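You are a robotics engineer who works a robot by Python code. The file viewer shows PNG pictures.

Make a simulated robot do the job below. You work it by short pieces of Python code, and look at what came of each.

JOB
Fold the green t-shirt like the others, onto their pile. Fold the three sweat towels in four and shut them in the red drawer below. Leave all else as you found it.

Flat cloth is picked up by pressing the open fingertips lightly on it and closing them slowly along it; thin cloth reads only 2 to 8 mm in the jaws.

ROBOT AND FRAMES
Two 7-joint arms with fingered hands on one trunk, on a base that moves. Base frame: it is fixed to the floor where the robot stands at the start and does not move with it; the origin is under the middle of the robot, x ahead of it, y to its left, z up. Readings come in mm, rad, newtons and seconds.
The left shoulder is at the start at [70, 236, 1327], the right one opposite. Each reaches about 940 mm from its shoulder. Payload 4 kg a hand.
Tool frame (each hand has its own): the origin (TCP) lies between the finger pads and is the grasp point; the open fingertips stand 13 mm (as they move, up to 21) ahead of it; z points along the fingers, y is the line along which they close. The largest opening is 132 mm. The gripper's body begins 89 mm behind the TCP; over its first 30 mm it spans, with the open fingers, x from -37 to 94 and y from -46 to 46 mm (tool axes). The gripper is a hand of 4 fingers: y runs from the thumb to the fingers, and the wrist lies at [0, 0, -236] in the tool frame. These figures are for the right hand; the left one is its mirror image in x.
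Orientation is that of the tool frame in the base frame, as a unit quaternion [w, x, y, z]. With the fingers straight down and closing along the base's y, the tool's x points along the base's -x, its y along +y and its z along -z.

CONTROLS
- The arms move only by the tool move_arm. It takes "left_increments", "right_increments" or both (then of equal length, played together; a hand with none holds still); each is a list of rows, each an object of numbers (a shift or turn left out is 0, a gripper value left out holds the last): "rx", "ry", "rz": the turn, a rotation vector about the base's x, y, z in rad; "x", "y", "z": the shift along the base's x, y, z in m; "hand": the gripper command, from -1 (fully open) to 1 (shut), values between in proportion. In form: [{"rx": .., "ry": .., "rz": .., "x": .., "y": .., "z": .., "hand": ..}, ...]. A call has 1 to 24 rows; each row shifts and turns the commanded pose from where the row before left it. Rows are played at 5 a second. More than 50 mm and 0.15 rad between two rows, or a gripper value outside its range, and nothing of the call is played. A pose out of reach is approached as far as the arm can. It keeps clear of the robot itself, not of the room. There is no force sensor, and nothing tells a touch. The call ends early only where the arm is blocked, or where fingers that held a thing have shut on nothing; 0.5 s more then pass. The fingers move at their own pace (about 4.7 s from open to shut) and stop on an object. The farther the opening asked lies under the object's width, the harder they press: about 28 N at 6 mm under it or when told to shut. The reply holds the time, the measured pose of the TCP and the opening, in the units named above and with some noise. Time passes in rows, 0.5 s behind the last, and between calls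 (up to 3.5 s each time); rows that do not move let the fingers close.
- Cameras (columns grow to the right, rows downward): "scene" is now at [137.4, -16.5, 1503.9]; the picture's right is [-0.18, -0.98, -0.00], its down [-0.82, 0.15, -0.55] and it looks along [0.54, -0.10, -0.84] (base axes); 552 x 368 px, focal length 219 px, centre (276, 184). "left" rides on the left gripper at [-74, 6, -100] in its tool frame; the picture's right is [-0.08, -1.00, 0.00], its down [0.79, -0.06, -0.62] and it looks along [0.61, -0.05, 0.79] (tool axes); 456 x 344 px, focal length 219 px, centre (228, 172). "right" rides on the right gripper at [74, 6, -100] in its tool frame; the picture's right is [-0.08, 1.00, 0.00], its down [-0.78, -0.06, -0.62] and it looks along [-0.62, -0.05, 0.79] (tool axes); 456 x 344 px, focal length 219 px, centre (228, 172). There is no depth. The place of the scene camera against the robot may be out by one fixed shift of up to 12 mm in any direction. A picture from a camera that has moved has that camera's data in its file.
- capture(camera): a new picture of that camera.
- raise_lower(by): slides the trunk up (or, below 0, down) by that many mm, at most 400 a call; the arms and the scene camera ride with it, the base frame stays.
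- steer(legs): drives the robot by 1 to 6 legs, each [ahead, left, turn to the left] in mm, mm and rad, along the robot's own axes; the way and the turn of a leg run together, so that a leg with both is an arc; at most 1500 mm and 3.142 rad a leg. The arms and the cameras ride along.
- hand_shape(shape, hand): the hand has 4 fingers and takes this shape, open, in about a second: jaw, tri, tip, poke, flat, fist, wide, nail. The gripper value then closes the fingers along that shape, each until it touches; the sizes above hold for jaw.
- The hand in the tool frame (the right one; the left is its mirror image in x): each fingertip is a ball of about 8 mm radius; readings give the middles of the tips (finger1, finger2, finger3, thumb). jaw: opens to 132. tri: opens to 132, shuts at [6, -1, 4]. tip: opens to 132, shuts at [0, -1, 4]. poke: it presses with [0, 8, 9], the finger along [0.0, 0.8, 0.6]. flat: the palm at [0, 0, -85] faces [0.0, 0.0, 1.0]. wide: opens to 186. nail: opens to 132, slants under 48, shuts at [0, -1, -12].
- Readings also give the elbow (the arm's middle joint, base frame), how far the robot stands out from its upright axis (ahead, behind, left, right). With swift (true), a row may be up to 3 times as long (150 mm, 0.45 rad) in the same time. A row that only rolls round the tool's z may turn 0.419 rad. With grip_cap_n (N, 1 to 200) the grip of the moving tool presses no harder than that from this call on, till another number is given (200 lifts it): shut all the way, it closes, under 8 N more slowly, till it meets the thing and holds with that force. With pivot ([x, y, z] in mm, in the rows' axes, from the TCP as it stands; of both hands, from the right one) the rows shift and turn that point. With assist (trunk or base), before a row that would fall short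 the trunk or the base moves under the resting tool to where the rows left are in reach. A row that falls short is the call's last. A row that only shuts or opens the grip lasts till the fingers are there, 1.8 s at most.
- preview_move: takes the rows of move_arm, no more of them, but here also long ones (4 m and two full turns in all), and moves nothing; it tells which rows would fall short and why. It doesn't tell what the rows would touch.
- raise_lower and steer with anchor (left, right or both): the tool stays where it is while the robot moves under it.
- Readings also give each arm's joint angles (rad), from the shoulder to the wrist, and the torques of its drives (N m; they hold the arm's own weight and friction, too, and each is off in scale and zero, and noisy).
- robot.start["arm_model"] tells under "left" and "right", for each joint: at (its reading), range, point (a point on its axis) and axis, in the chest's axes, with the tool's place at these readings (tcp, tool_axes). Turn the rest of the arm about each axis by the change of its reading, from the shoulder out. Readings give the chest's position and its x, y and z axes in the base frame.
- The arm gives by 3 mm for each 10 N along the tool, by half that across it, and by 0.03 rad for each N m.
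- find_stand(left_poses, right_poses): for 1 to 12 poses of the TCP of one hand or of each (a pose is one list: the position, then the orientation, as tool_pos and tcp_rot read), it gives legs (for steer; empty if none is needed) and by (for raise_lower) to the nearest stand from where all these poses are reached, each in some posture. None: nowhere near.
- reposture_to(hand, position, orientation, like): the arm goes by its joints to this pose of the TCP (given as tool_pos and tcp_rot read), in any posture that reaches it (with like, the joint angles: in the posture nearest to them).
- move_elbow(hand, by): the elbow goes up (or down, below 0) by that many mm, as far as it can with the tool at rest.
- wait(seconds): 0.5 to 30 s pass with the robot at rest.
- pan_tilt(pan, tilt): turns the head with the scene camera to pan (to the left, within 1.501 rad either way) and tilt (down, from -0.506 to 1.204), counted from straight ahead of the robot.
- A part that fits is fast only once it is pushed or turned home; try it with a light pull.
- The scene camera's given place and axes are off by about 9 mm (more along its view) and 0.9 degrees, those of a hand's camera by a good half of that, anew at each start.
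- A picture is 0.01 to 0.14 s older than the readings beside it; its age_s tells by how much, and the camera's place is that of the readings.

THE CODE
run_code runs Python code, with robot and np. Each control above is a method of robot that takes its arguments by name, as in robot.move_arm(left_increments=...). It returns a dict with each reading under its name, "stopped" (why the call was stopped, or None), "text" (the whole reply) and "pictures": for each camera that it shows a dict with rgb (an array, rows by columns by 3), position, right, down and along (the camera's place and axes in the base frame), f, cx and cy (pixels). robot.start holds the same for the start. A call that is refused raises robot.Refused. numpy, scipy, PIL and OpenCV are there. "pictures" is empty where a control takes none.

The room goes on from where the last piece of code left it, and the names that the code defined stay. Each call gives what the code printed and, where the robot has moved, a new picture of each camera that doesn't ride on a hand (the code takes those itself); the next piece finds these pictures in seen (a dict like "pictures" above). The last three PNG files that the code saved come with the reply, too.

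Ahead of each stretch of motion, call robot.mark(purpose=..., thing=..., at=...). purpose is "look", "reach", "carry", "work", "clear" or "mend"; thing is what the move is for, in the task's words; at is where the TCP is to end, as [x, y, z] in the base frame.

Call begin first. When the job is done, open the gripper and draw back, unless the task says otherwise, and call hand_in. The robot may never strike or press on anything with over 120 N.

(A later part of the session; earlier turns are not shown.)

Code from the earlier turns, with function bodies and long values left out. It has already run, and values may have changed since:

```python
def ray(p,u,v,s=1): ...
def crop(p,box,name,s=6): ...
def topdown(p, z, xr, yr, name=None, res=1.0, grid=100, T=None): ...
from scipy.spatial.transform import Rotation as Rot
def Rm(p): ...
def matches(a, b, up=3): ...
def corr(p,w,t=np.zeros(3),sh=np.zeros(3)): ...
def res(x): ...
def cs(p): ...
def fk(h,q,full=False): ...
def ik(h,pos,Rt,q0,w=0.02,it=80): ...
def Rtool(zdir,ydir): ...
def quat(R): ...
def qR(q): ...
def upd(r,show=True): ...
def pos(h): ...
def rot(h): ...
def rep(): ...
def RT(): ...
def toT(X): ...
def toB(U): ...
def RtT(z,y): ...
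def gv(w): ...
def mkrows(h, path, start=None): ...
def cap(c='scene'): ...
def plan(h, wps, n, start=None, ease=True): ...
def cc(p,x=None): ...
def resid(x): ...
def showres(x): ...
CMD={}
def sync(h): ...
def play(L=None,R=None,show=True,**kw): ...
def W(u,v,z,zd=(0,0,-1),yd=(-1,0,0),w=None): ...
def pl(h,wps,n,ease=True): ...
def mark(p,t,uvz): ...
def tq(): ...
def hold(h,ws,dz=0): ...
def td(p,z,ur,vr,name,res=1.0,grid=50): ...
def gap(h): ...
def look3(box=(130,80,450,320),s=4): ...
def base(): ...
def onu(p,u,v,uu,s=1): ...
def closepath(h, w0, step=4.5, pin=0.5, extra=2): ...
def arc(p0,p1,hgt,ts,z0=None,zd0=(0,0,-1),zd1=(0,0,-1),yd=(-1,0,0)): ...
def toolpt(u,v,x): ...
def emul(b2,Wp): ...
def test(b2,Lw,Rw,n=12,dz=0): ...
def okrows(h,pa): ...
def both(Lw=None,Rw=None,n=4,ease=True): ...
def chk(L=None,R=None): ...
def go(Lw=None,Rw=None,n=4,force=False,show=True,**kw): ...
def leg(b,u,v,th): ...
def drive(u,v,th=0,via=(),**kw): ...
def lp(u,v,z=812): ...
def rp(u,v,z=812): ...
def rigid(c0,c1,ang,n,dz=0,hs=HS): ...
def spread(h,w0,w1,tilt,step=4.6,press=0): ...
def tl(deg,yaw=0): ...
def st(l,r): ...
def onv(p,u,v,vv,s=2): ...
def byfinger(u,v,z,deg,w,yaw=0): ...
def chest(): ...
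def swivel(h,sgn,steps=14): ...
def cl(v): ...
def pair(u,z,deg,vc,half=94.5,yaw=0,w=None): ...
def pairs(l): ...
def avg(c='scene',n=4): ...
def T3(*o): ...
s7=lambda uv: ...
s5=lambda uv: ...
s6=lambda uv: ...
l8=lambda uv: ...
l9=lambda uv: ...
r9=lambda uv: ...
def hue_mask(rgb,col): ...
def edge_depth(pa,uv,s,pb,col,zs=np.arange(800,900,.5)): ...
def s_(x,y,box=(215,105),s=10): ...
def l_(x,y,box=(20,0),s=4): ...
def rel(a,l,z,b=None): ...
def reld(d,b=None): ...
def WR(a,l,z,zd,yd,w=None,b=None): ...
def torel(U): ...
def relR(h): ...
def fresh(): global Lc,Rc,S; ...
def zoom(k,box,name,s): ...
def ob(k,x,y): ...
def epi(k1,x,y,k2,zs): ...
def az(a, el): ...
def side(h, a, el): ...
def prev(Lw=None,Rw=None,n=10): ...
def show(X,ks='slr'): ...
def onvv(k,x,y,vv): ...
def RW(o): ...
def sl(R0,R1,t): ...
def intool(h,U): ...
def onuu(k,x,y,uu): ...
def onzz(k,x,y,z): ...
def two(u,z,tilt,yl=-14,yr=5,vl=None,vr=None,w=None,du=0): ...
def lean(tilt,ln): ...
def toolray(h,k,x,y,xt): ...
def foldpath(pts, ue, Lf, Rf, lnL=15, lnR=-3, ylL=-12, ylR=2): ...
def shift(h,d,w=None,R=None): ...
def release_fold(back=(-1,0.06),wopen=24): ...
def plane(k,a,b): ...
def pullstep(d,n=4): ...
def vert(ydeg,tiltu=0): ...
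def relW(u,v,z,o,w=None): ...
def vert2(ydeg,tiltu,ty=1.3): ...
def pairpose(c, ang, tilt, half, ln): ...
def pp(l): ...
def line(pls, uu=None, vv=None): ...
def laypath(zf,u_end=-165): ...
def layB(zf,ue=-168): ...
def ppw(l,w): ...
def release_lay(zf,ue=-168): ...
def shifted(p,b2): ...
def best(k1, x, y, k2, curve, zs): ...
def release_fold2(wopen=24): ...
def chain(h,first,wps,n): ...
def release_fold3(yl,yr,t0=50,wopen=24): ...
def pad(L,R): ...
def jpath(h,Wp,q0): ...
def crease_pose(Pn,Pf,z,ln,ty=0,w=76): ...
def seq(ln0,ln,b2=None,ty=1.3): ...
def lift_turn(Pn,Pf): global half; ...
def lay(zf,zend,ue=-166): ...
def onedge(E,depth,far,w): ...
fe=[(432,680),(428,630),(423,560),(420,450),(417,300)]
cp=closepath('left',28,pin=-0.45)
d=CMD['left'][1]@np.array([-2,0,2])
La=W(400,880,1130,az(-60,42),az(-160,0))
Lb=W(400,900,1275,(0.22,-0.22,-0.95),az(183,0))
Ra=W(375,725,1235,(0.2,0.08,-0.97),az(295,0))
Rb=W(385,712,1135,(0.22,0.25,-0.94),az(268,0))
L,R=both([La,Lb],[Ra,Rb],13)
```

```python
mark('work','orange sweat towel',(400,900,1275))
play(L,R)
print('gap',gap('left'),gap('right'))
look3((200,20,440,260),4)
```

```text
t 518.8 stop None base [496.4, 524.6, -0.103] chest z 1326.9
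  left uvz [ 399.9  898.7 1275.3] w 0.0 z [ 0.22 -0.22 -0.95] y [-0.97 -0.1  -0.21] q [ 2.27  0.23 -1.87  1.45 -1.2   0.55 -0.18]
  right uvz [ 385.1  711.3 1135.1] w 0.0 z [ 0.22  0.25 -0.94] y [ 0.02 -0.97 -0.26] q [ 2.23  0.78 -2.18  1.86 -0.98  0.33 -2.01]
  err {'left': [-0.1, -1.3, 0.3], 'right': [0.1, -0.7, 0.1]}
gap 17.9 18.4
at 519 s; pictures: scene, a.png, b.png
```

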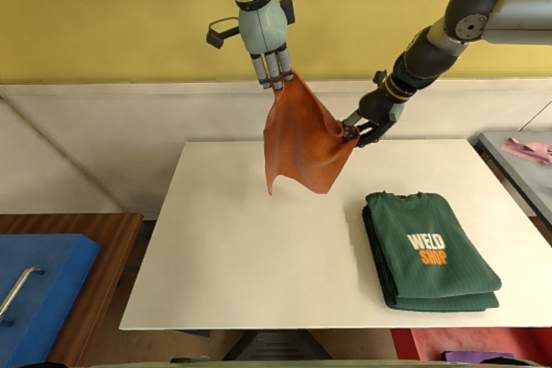

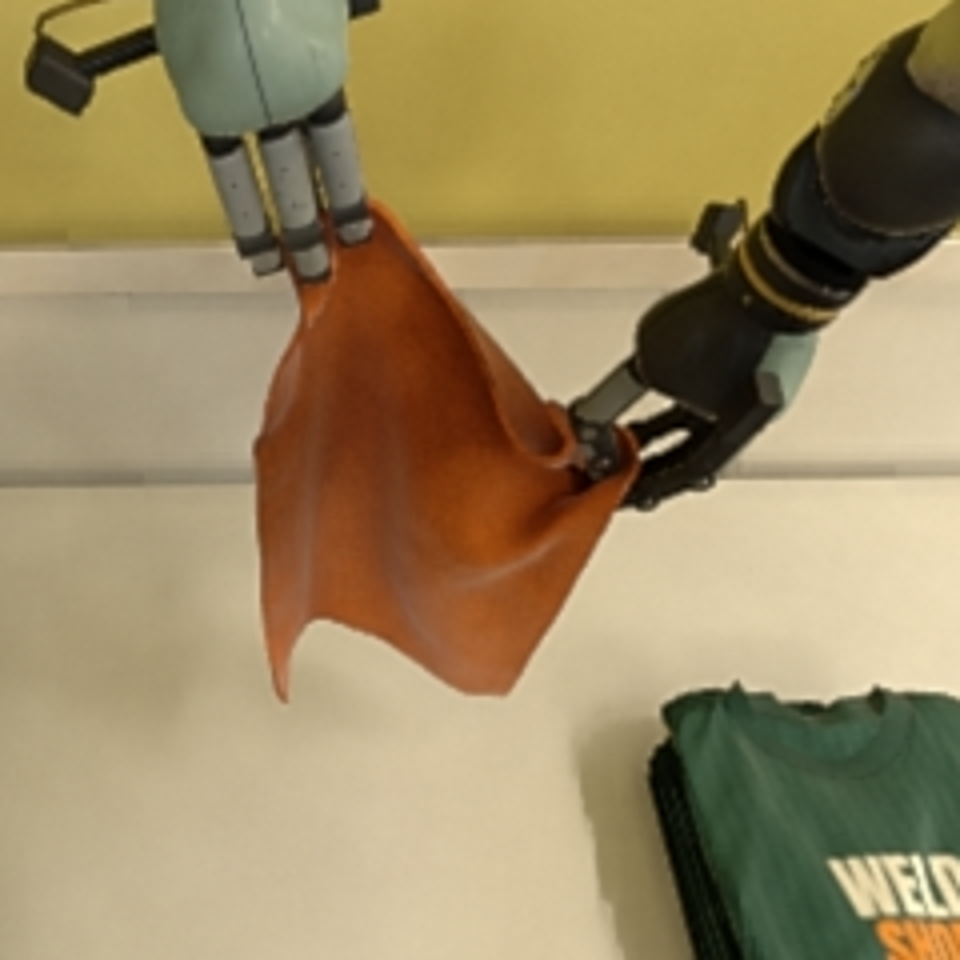

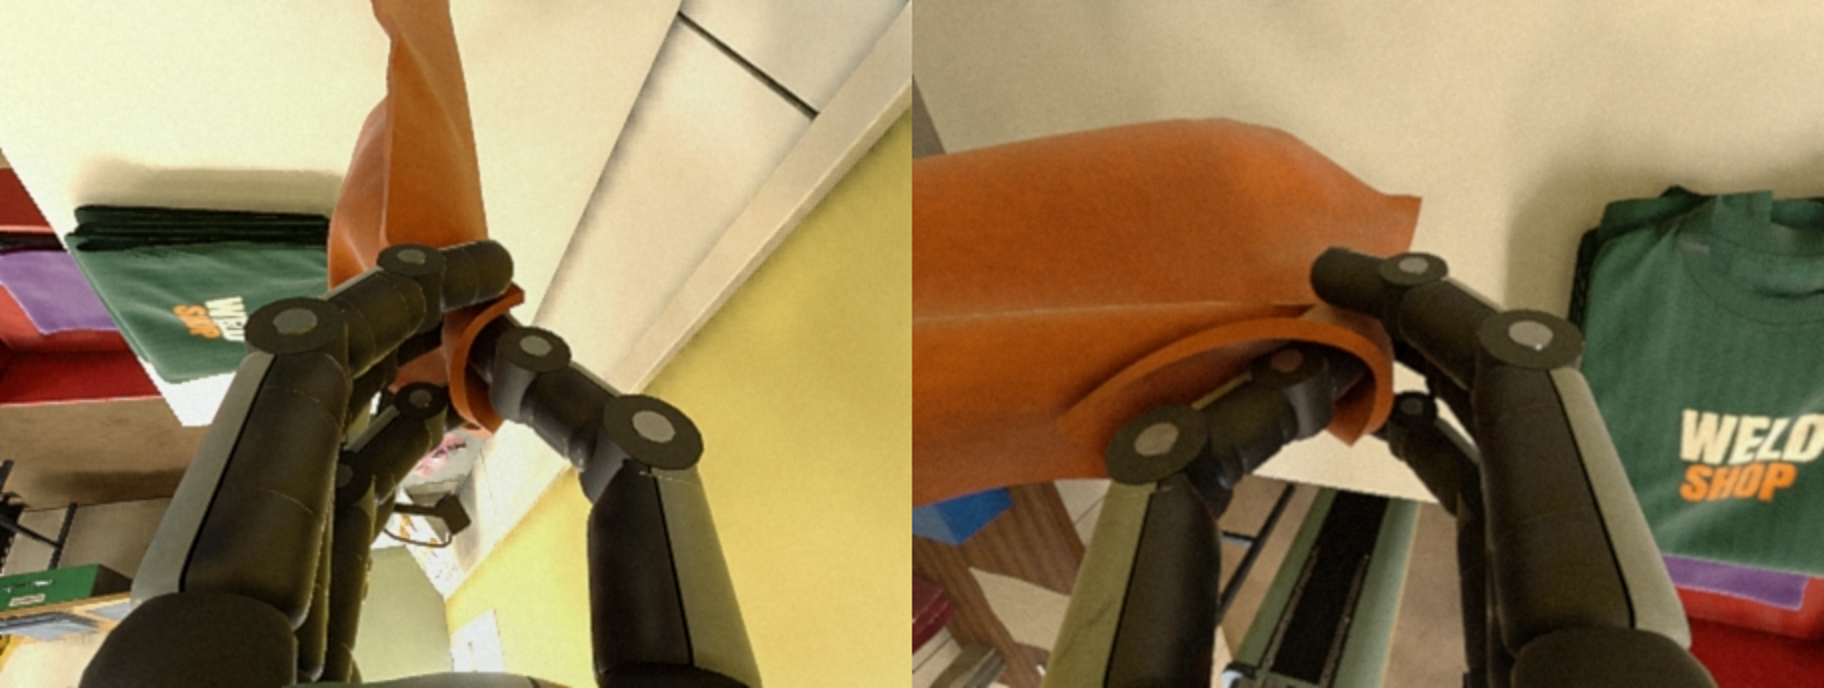

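```python
mark('clear','orange sweat towel',(375,690,1180))
z_=RT().T@CMD['right'][1][:,2]
Ro=hold('right',[8,16,24,32])+[shift('right',-z_*d,40) for d in (10,28,45)]
play(None,Ro,show=False)
Rs=W(335,690,1060,**side('right',68,12),w=36)
Rm=W(350,675,1150,az(55,48),az(205,0),w=36)
mark('reach','second corner of the orange sweat towel',(390,820,1030))
go(None,[Rm,Rs],16)
print('gap',gap('left'))
fresh()
zoom('r',(80,0,400,300),'c.png',3)
zoom('s',(220,50,360,230),'a.png',6)
zoom('l',(100,0,340,240),'b.png',3)
```

```text
t 527.3 stop None base [496.4, 524.6, -0.103] chest z 1327.1
  left uvz [ 399.8  898.6 1275.5] w 0.0 z [ 0.22 -0.22 -0.95] y [-0.97 -0.1  -0.21] q [ 2.27  0.24 -1.87  1.45 -1.2   0.55 -0.18]
  right uvz [ 334.7  689.8 1060.4] w 34.4 z [ 0.36  0.91 -0.21] y [-0.93  0.37  0.  ] q [ 1.5   1.36 -2.12  1.86  0.18  0.65 -0.4 ]
  err {'right': [-0.3, -0.2, 0.4]}
gap 17.9
Traceback (most recent call last):
  File "code219", line 10, in <module>
    fresh()
    ~~~~~^^
  File "code89", line 5, in fresh
    S=cc(P['s']);Lc=cc(P['l']);Rc=cc(P['r'])
  File "code10", line 23, in cc
    return corr(p,x[i:i+3],x[i+3:i+6],x[18:21] if i==0 else np.zeros(3))
  File "code5", line 28, in corr
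    R=Rm(p); U,_,V=np.linalg.svd(R); R=U@V
TypeError: 'tuple' object is not callable
at 528 s; pictures: scene
```

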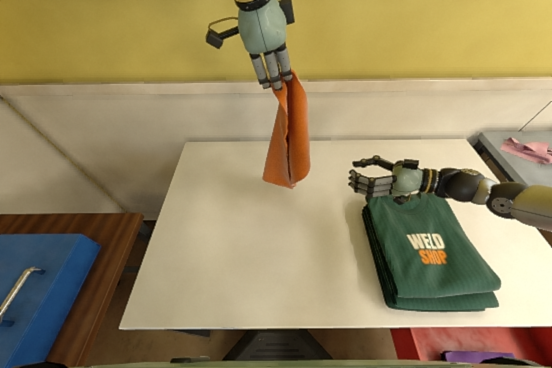

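```python
def Rm(p): return np.stack([p['right'],p['down'],p['along']],1)
print({n:type(globals()[n]).__name__ for n in ('Ra','Rb','La','Lb','Rs','Ro','Rh','Lp','G','G0','P0','P1','P2','P3','U1','F','E1','so','fe','lo','cp','rim')})
fresh()
zoom('r',(80,0,400,300),'c.png',3)
zoom('s',(220,50,360,230),'a.png',6)
zoom('l',(100,0,340,240),'b.png',3)
```

```text
{'Ra': 'tuple', 'Rb': 'tuple', 'La': 'tuple', 'Lb': 'tuple', 'Rs': 'tuple', 'Ro': 'list', 'Rh': 'tuple', 'Lp': 'tuple', 'G': 'tuple', 'G0': 'tuple', 'P0': 'tuple', 'P1': 'tuple', 'P2': 'tuple', 'P3': 'tuple', 'U1': 'tuple', 'F': 'ndarray', 'E1': 'tuple', 'so': 'dict', 'fe': 'list', 'lo': 'list', 'cp': 'list', 'rim': 'list'}
at 532 s; pictures: c.png, a.png, b.png
```

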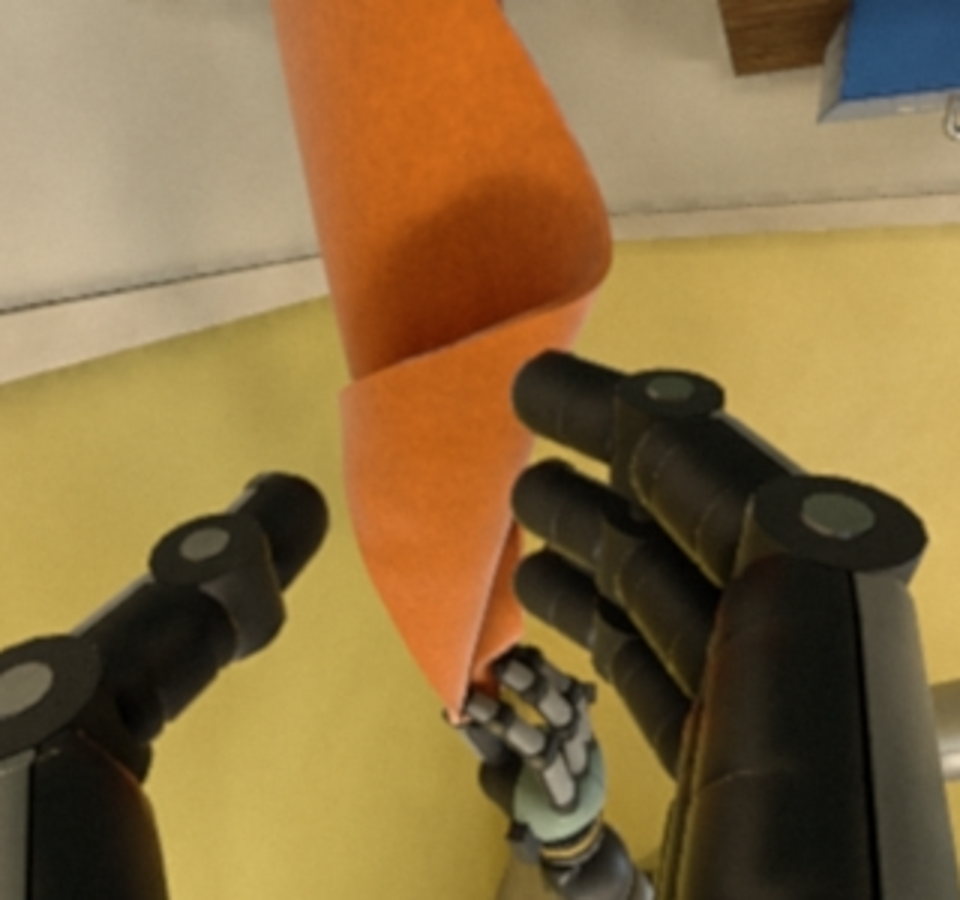

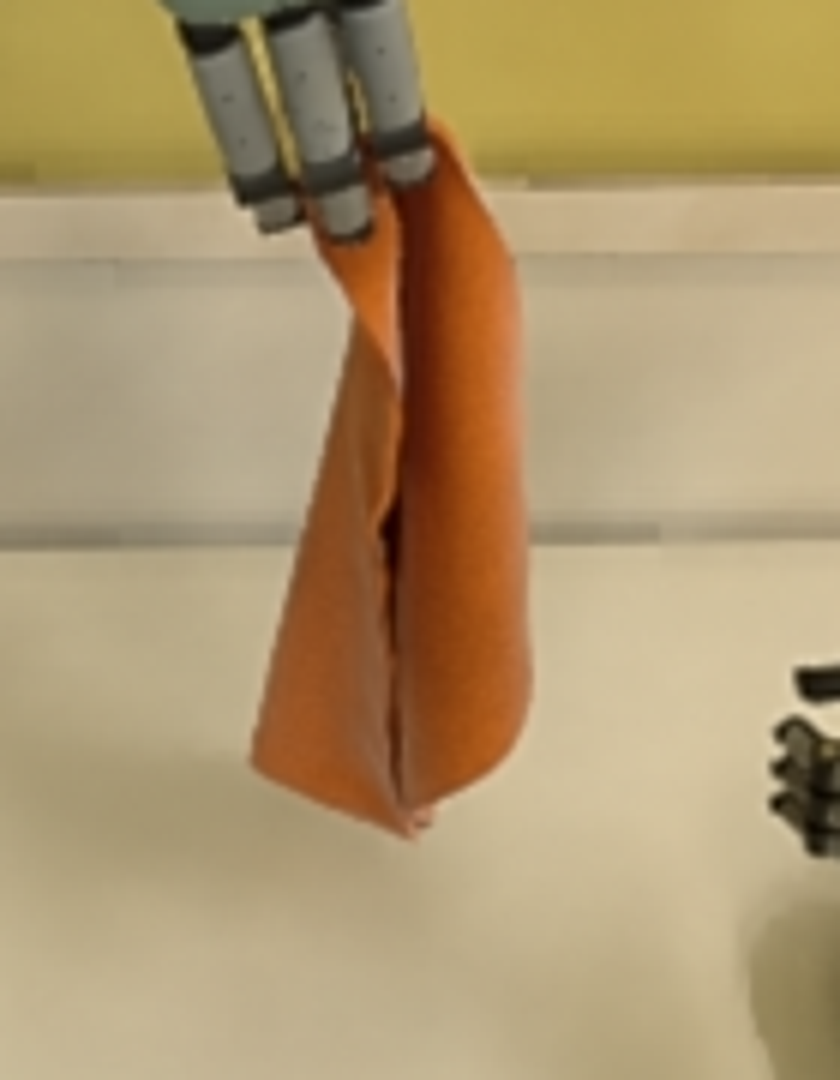

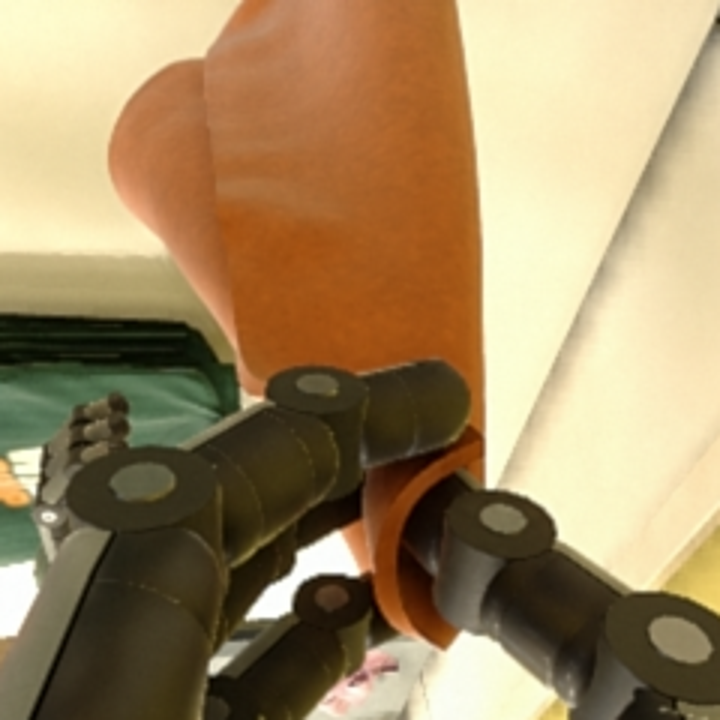

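```python
p,a,b,_=ob('r',342,392); o_,d_=ray(p,a,b)
for t in range(200,340,15):
    X=o_+t*d_; print(toT(X).round(0),round(np.linalg.norm(X-pos('left'))),end=''); show(X,'sl')
print(best('r',600,285,'l',[(200,60),(150,80),(115,130),(115,180),(170,250),(235,350)],(150,400)))
print(best('r',610,240,'l',[(200,60),(150,80),(115,130),(115,180),(170,250),(235,350)],(150,400)))
for x,y in ((530,690),(490,770),(420,810)): print(best('s',x,y,'r',[(342,392),(600,285),(610,240),(580,150),(510,20)],(400,800)))
print('back layer',best('r',300,150,'l',[(455,0),(480,250),(485,450)],(150,450)))
```

```text
[ 390.  753. 1051.] 268   s [657. 658.]   l [253. 355.]
[ 397.  765. 1055.] 258   s [630. 641.]   l [269. 342.]
[ 405.  777. 1058.] 249   s [604. 625.]   l [285. 328.]
[ 413.  789. 1062.] 240   s [578. 608.]   l [302. 313.]
[ 421.  802. 1066.] 232   s [552. 591.]   l [320. 298.]
[ 428.  814. 1070.] 224   s [526. 575.]   l [339. 281.]
[ 436.  826. 1073.] 218   s [500. 558.]   l [360. 264.]
[ 444.  839. 1077.] 212   s [475. 542.]   l [381. 245.]
[ 452.  851. 1081.] 207   s [449. 526.]   l [404. 225.]
[ 459.  863. 1085.] 203   s [424. 510.]   l [429. 204.]
(array([ 335.,  866., 1037.]), np.float64(0.2))
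(array([ 326.,  827., 1018.]), np.float64(0.6))
(array([ 372.,  815., 1048.]), np.float64(3.4))
(array([ 334.,  836., 1035.]), np.float64(4.2))
(array([342., 866., 994.]), np.float64(0.2))
back layer (array([489., 903., 976.]), np.float64(0.4))
at 532 s; pictures: none, as the robot has not moved
```

```python
Q=Rot.from_euler('z',np.radians(-100)).as_matrix()
yL=Q@(RT().T@CMD['left'][1][:,1])
Lh=W(425,905,1275,(-0.16,-0.18,-0.97),yL)
Rp=W(315,745,1085,**side('right',78,8),w=36)
r=prev([Lh],[Rp],15)
```

```text
15 ['every row is in reach']
at 533 s; pictures: scene
```

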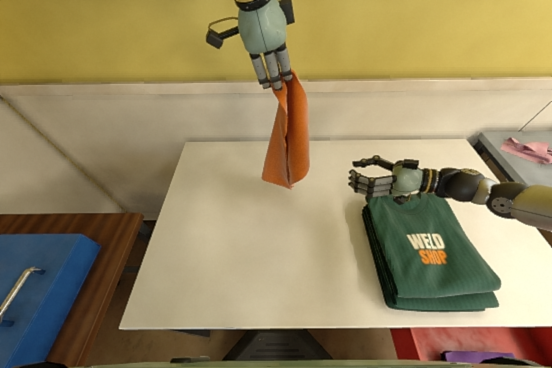

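```python
mark('reach','second corner of the orange sweat towel',(335,915,1085))
go([Lh],[Rp],15)
print('gap',gap('left'))
fresh()
zoom('r',(80,0,400,300),'c.png',3)
zoom('s',(200,50,360,230),'a.png',6)
zoom('l',(100,0,400,280),'b.png',3)
```

```text
t 536.6 stop None base [496.4, 524.6, -0.103] chest z 1325.6
  left uvz [ 423.   903.7 1276.1] w 0.0 z [-0.15 -0.18 -0.97] y [ 0.07  0.98 -0.19] q [ 2.33 -0.14 -2.55  0.94 -0.72  1.44 -1.86]
  right uvz [ 314.6  744.8 1085.9] w 34.4 z [ 0.21  0.97 -0.14] y [-0.98  0.21  0.  ] q [ 1.49  1.28 -2.08  1.88  0.19  0.73 -0.4 ]
  err {'left': [-2.0, -1.3, 1.1], 'right': [-0.4, -0.2, 0.9]}
gap 17.9
at 537 s; pictures: scene, c.png, a.png, b.png
```

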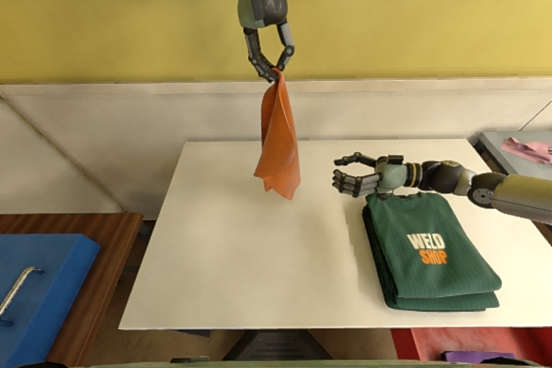

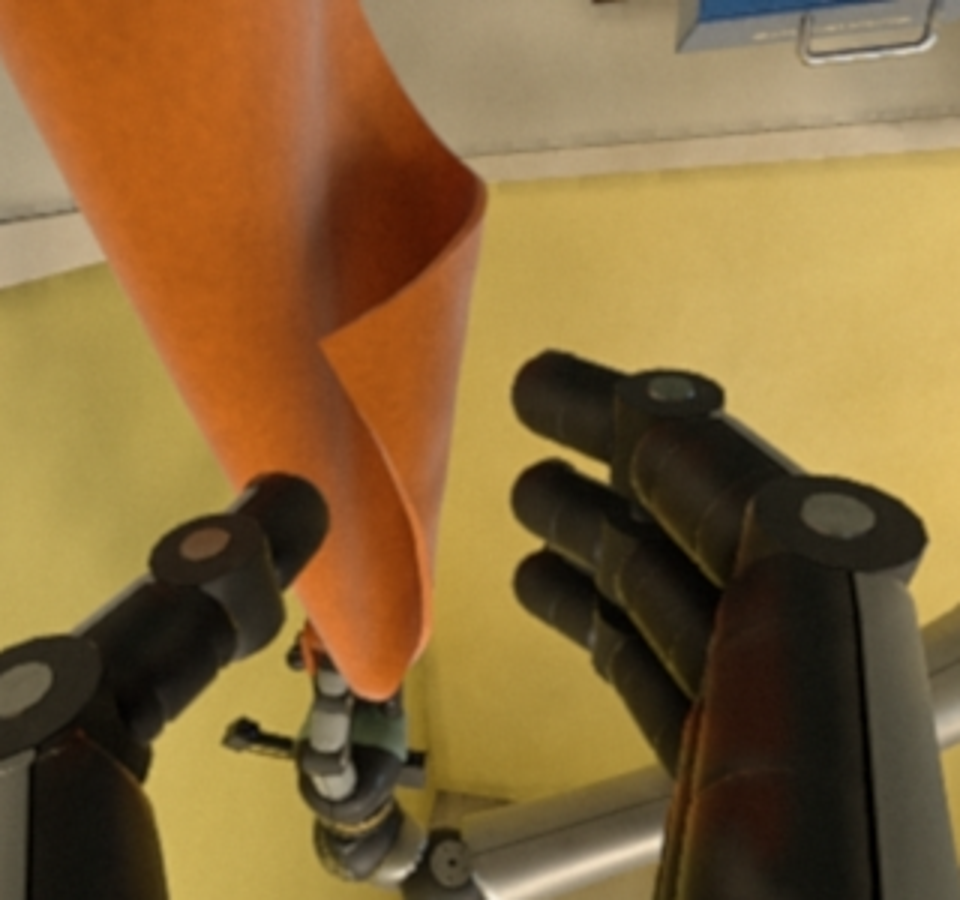

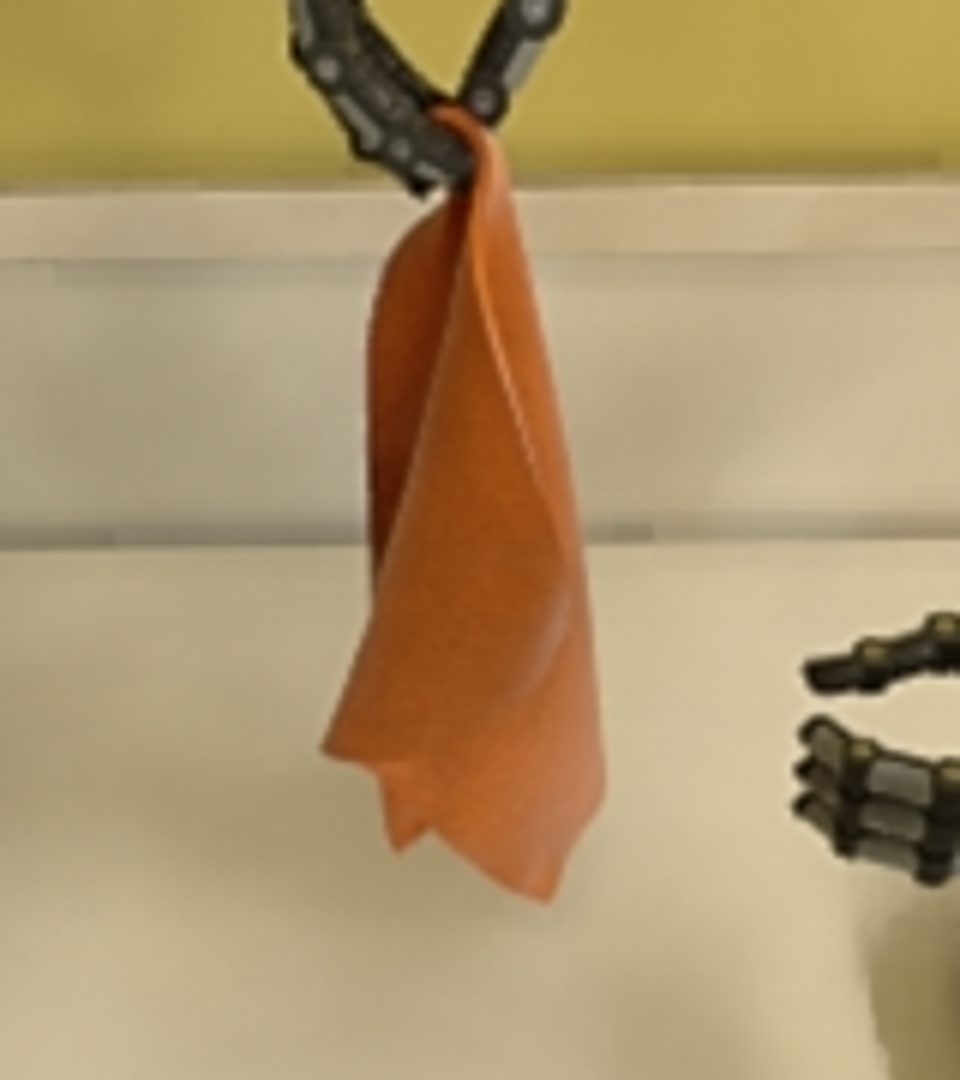

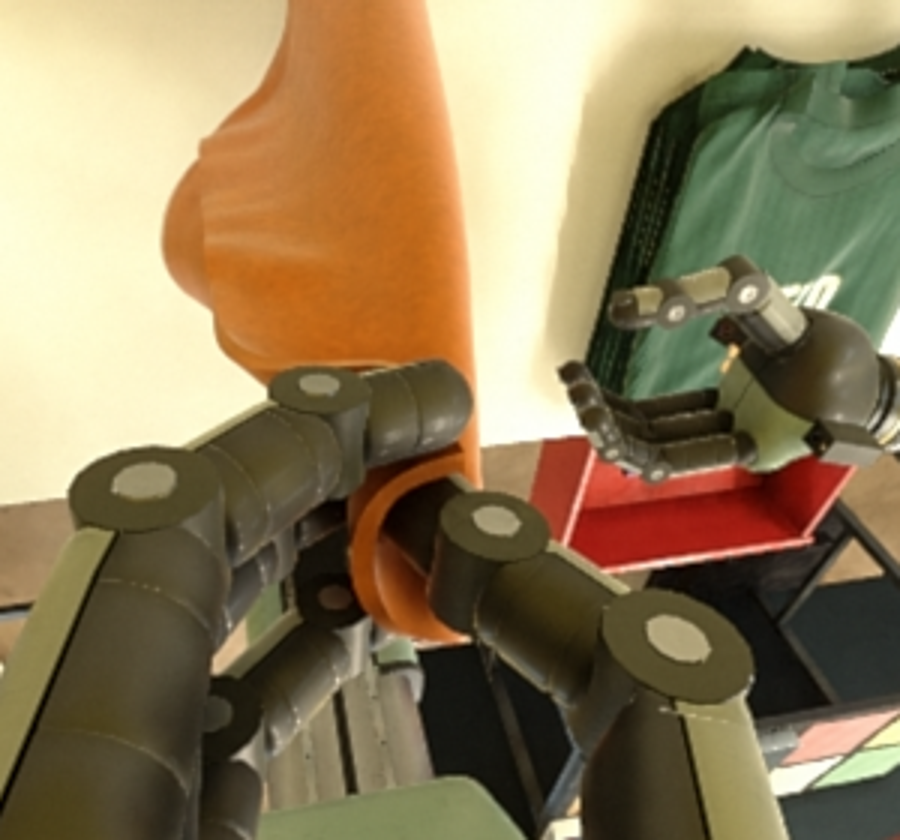

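```python
fresh()
zoom('r',(80,0,400,300),'c.png',3)
zoom('s',(245,100,315,205),'a.png',10)
```

```text
at 540 s; pictures: c.png, a.png
```

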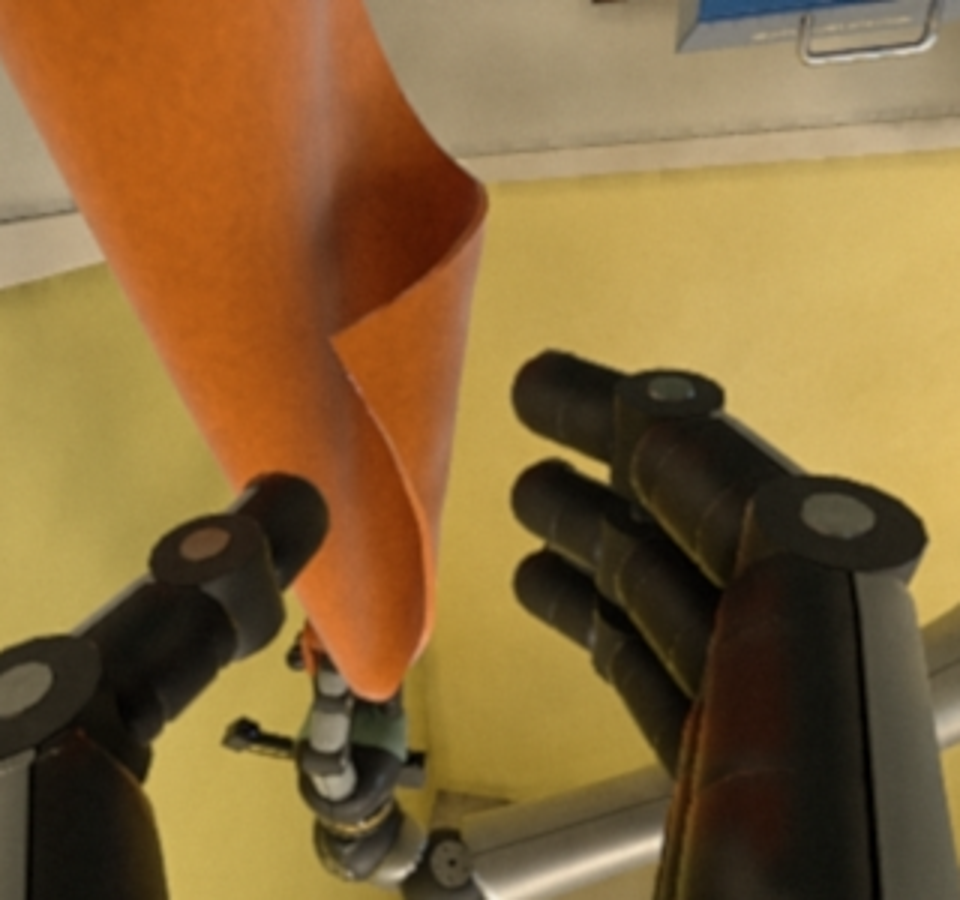

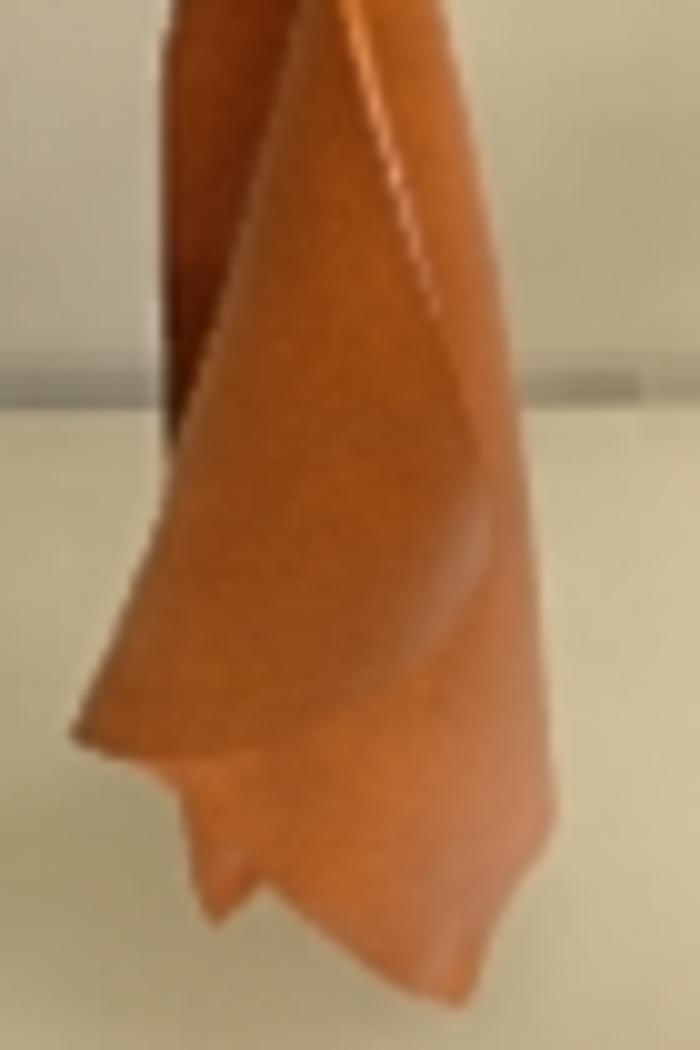

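```python
ed=[(490,570),(492,520),(478,450),(440,310),(395,180),(345,20)]
for x,y in ((330,338),(355,385),(385,440),(410,490),(425,550)):
    U,e=best('r',x,y,'s',ed,(150,400)); print('edge',U,e,round(np.linalg.norm(toB(U)-pos('left'))))
hm=[(490,570),(440,640),(380,695),(280,745),(160,760),(75,740)]
for x,y in ((360,320),(395,298),(435,265),(470,225),(487,195)): print('hem',best('r',x,y,'s',hm,(150,400)))
bk=[(440,0),(490,250),(525,450),(545,700),(555,820)]
for x,y in ((100,250),(170,370),(235,480)): print('back',best('r',x,y,'s',bk,(150,400)))
```

```text
edge [ 377.  857. 1076.] 1.2 211
edge [ 371.  858. 1094.] 1.0 195
edge [ 363.  861. 1117.] 1.7 175
edge [ 357.  865. 1140.] 1.2 156
edge [ 355.  873. 1174.] 1.3 126
hem (array([ 368.,  864., 1072.]), np.float64(1.1))
hem (array([ 357.,  873., 1067.]), np.float64(1.4))
hem (array([ 345.,  888., 1059.]), np.float64(1.9))
hem (array([ 336.,  915., 1049.]), np.float64(0.7))
hem (array([ 335.,  949., 1042.]), np.float64(7.5))
back (array([ 445.,  840., 1042.]), np.float64(1.5))
back (array([ 436.,  847., 1084.]), np.float64(2.5))
back (array([ 428.,  857., 1134.]), np.float64(1.5))
at 540 s; pictures: none, as the robot has not moved
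```

```python
so=side('right',116,14); pin_=np.array([354,872,1092.])
G=W(*(pin_-np.array(so['yd'])*6-np.array(so['zd'])*4),**so,w=36); G0=(G[0]-G[1][:,2]*55,G[1],36)
mark('reach','second corner of the orange sweat towel',toT(G[0]))
go(None,[G0],7)
fresh()
zoom('r',(120,0,340,260),'c.png',4)
zoom('s',(245,100,335,205),'a.png',10)
show(toB([377,857,1076]),'sr'); show(toB(pin_),'sr')
for d in ([0,26,5],[23,26,5],[-23,26,5],[0,-28,4]): show(G[0]+G[1]@np.array(d),'sr')
```

```text
t 541.6 stop None base [496.4, 524.6, -0.103] chest z 1325.7
  left uvz [ 423.7  904.1 1275.8] w 0.0 z [-0.15 -0.18 -0.97] y [ 0.07  0.98 -0.2 ] q [ 2.33 -0.14 -2.55  0.95 -0.72  1.43 -1.85]
  right uvz [ 384.2  823.7 1106.8] w 34.4 z [-0.43  0.87 -0.24] y [-0.9  -0.44 -0.  ] q [ 1.57  0.62 -2.06  1.13  0.07  1.45 -0.36]
  err {'right': [-0.3, 0.6, 0.5]}
   s [492. 569.]   r [356. 468.]
   s [443. 589.]   r [446. 524.]
   s [476. 641.]   r [546. 515.]
   s [490. 691.]   r [548. 400.]
   s [461. 588.]   r [545. 612.]
   s [384. 508.]   r [275. 535.]
at 542 s; pictures: scene, c.png, a.png
```

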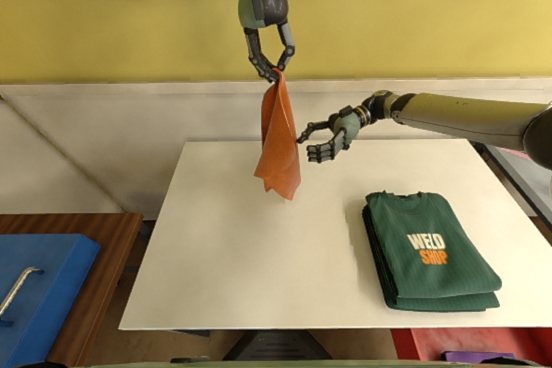

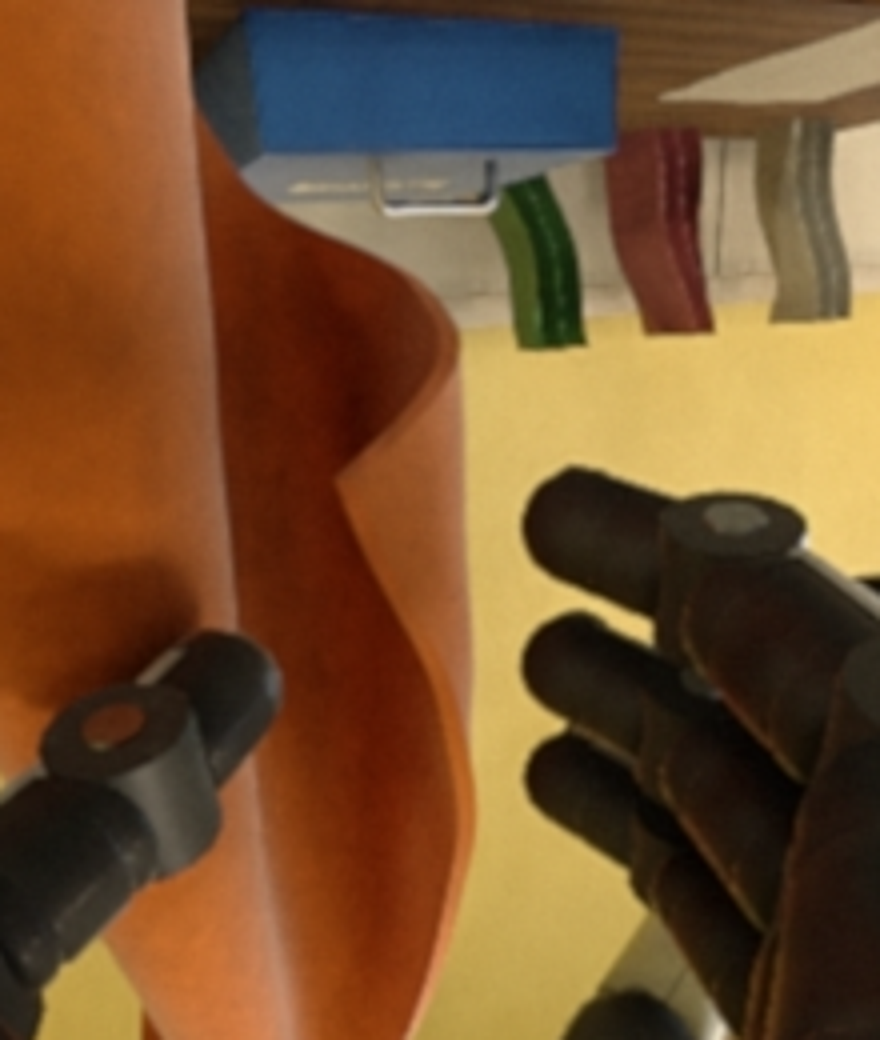

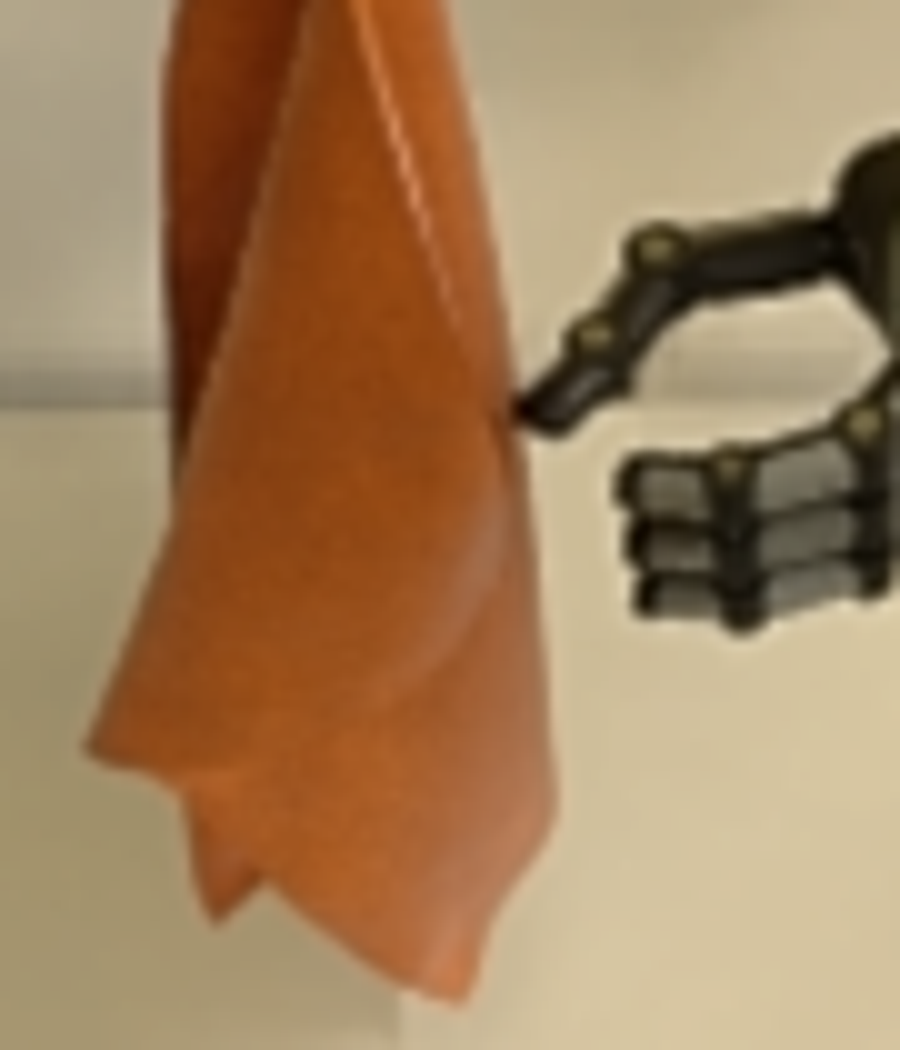

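```python
G=(G[0]-G[1][:,2]*2,G[1],36)
go(None,[G],5)
fresh()
zoom('r',(120,0,340,260),'c.png',4)
zoom('s',(245,100,335,205),'a.png',10)
```

```text
t 544.4 stop None base [496.4, 524.6, -0.103] chest z 1325.7
  left uvz [ 423.4  903.8 1275.9] w 0.0 z [-0.15 -0.18 -0.97] y [ 0.07  0.98 -0.2 ] q [ 2.33 -0.14 -2.55  0.95 -0.72  1.43 -1.85]
  right uvz [ 361.4  869.2 1094.3] w 34.4 z [-0.42  0.87 -0.24] y [-0.9  -0.44 -0.  ] q [ 1.57  0.6  -2.07  1.25  0.07  1.31 -0.37]
  err {'right': [-0.5, -0.2, 0.8]}
at 545 s; pictures: scene, c.png, a.png
```

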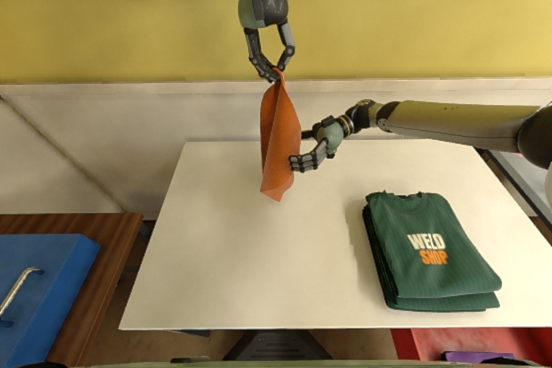

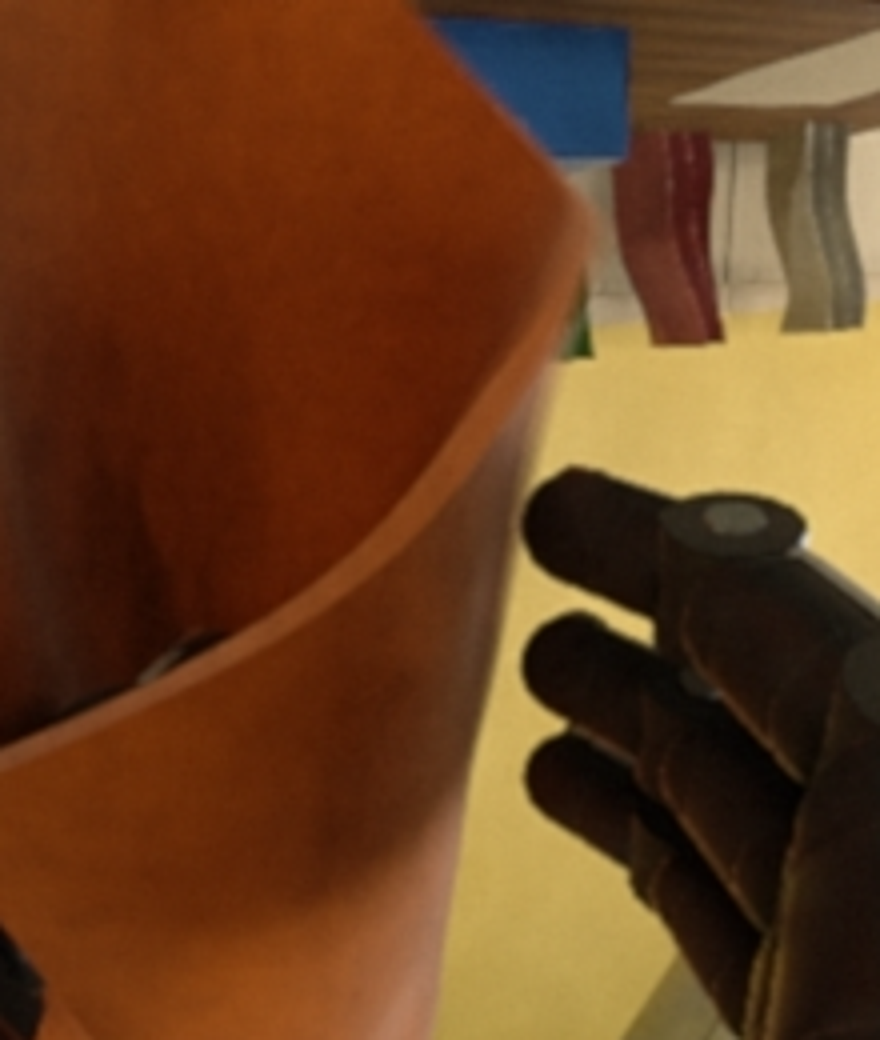

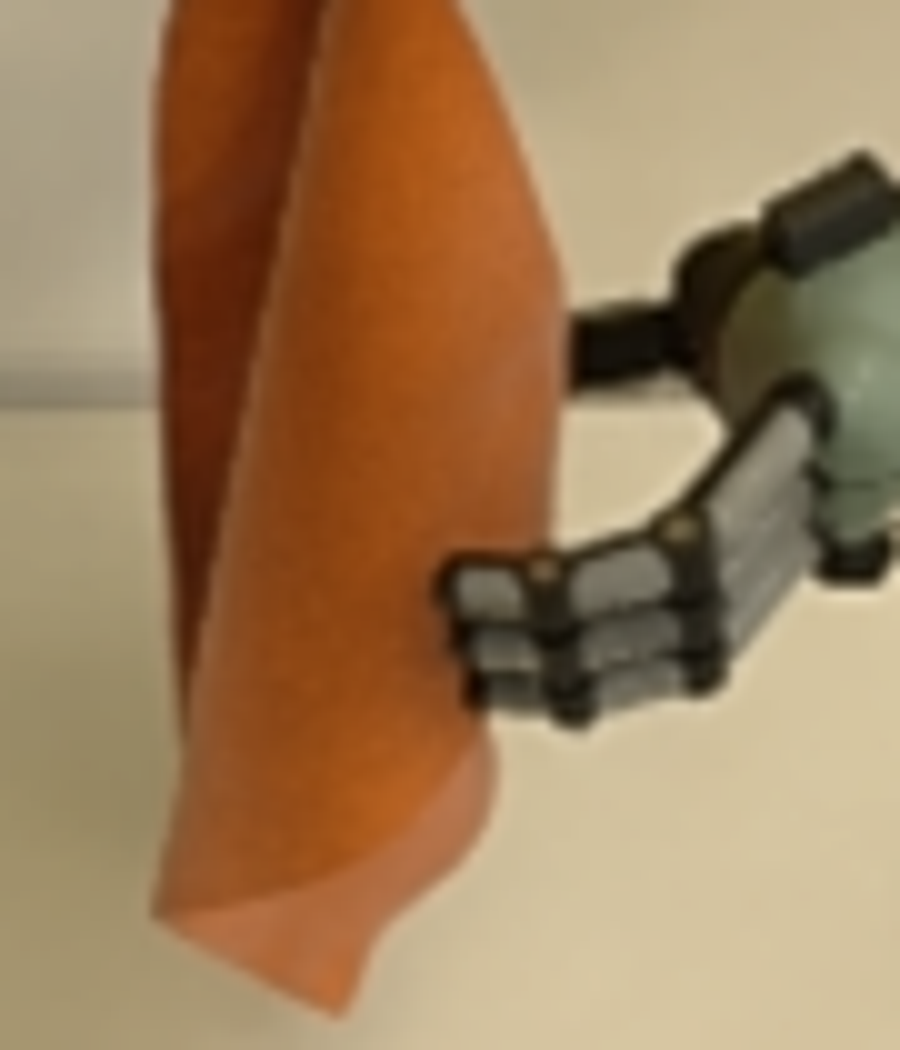

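```python
fresh()
zoom('r',(0,0,456,344),'c.png',3)
zoom('l',(60,0,400,280),'b.png',3)
zoom('s',(245,70,335,205),'a.png',8)
```

```text
at 547 s; pictures: c.png, b.png, a.png
```

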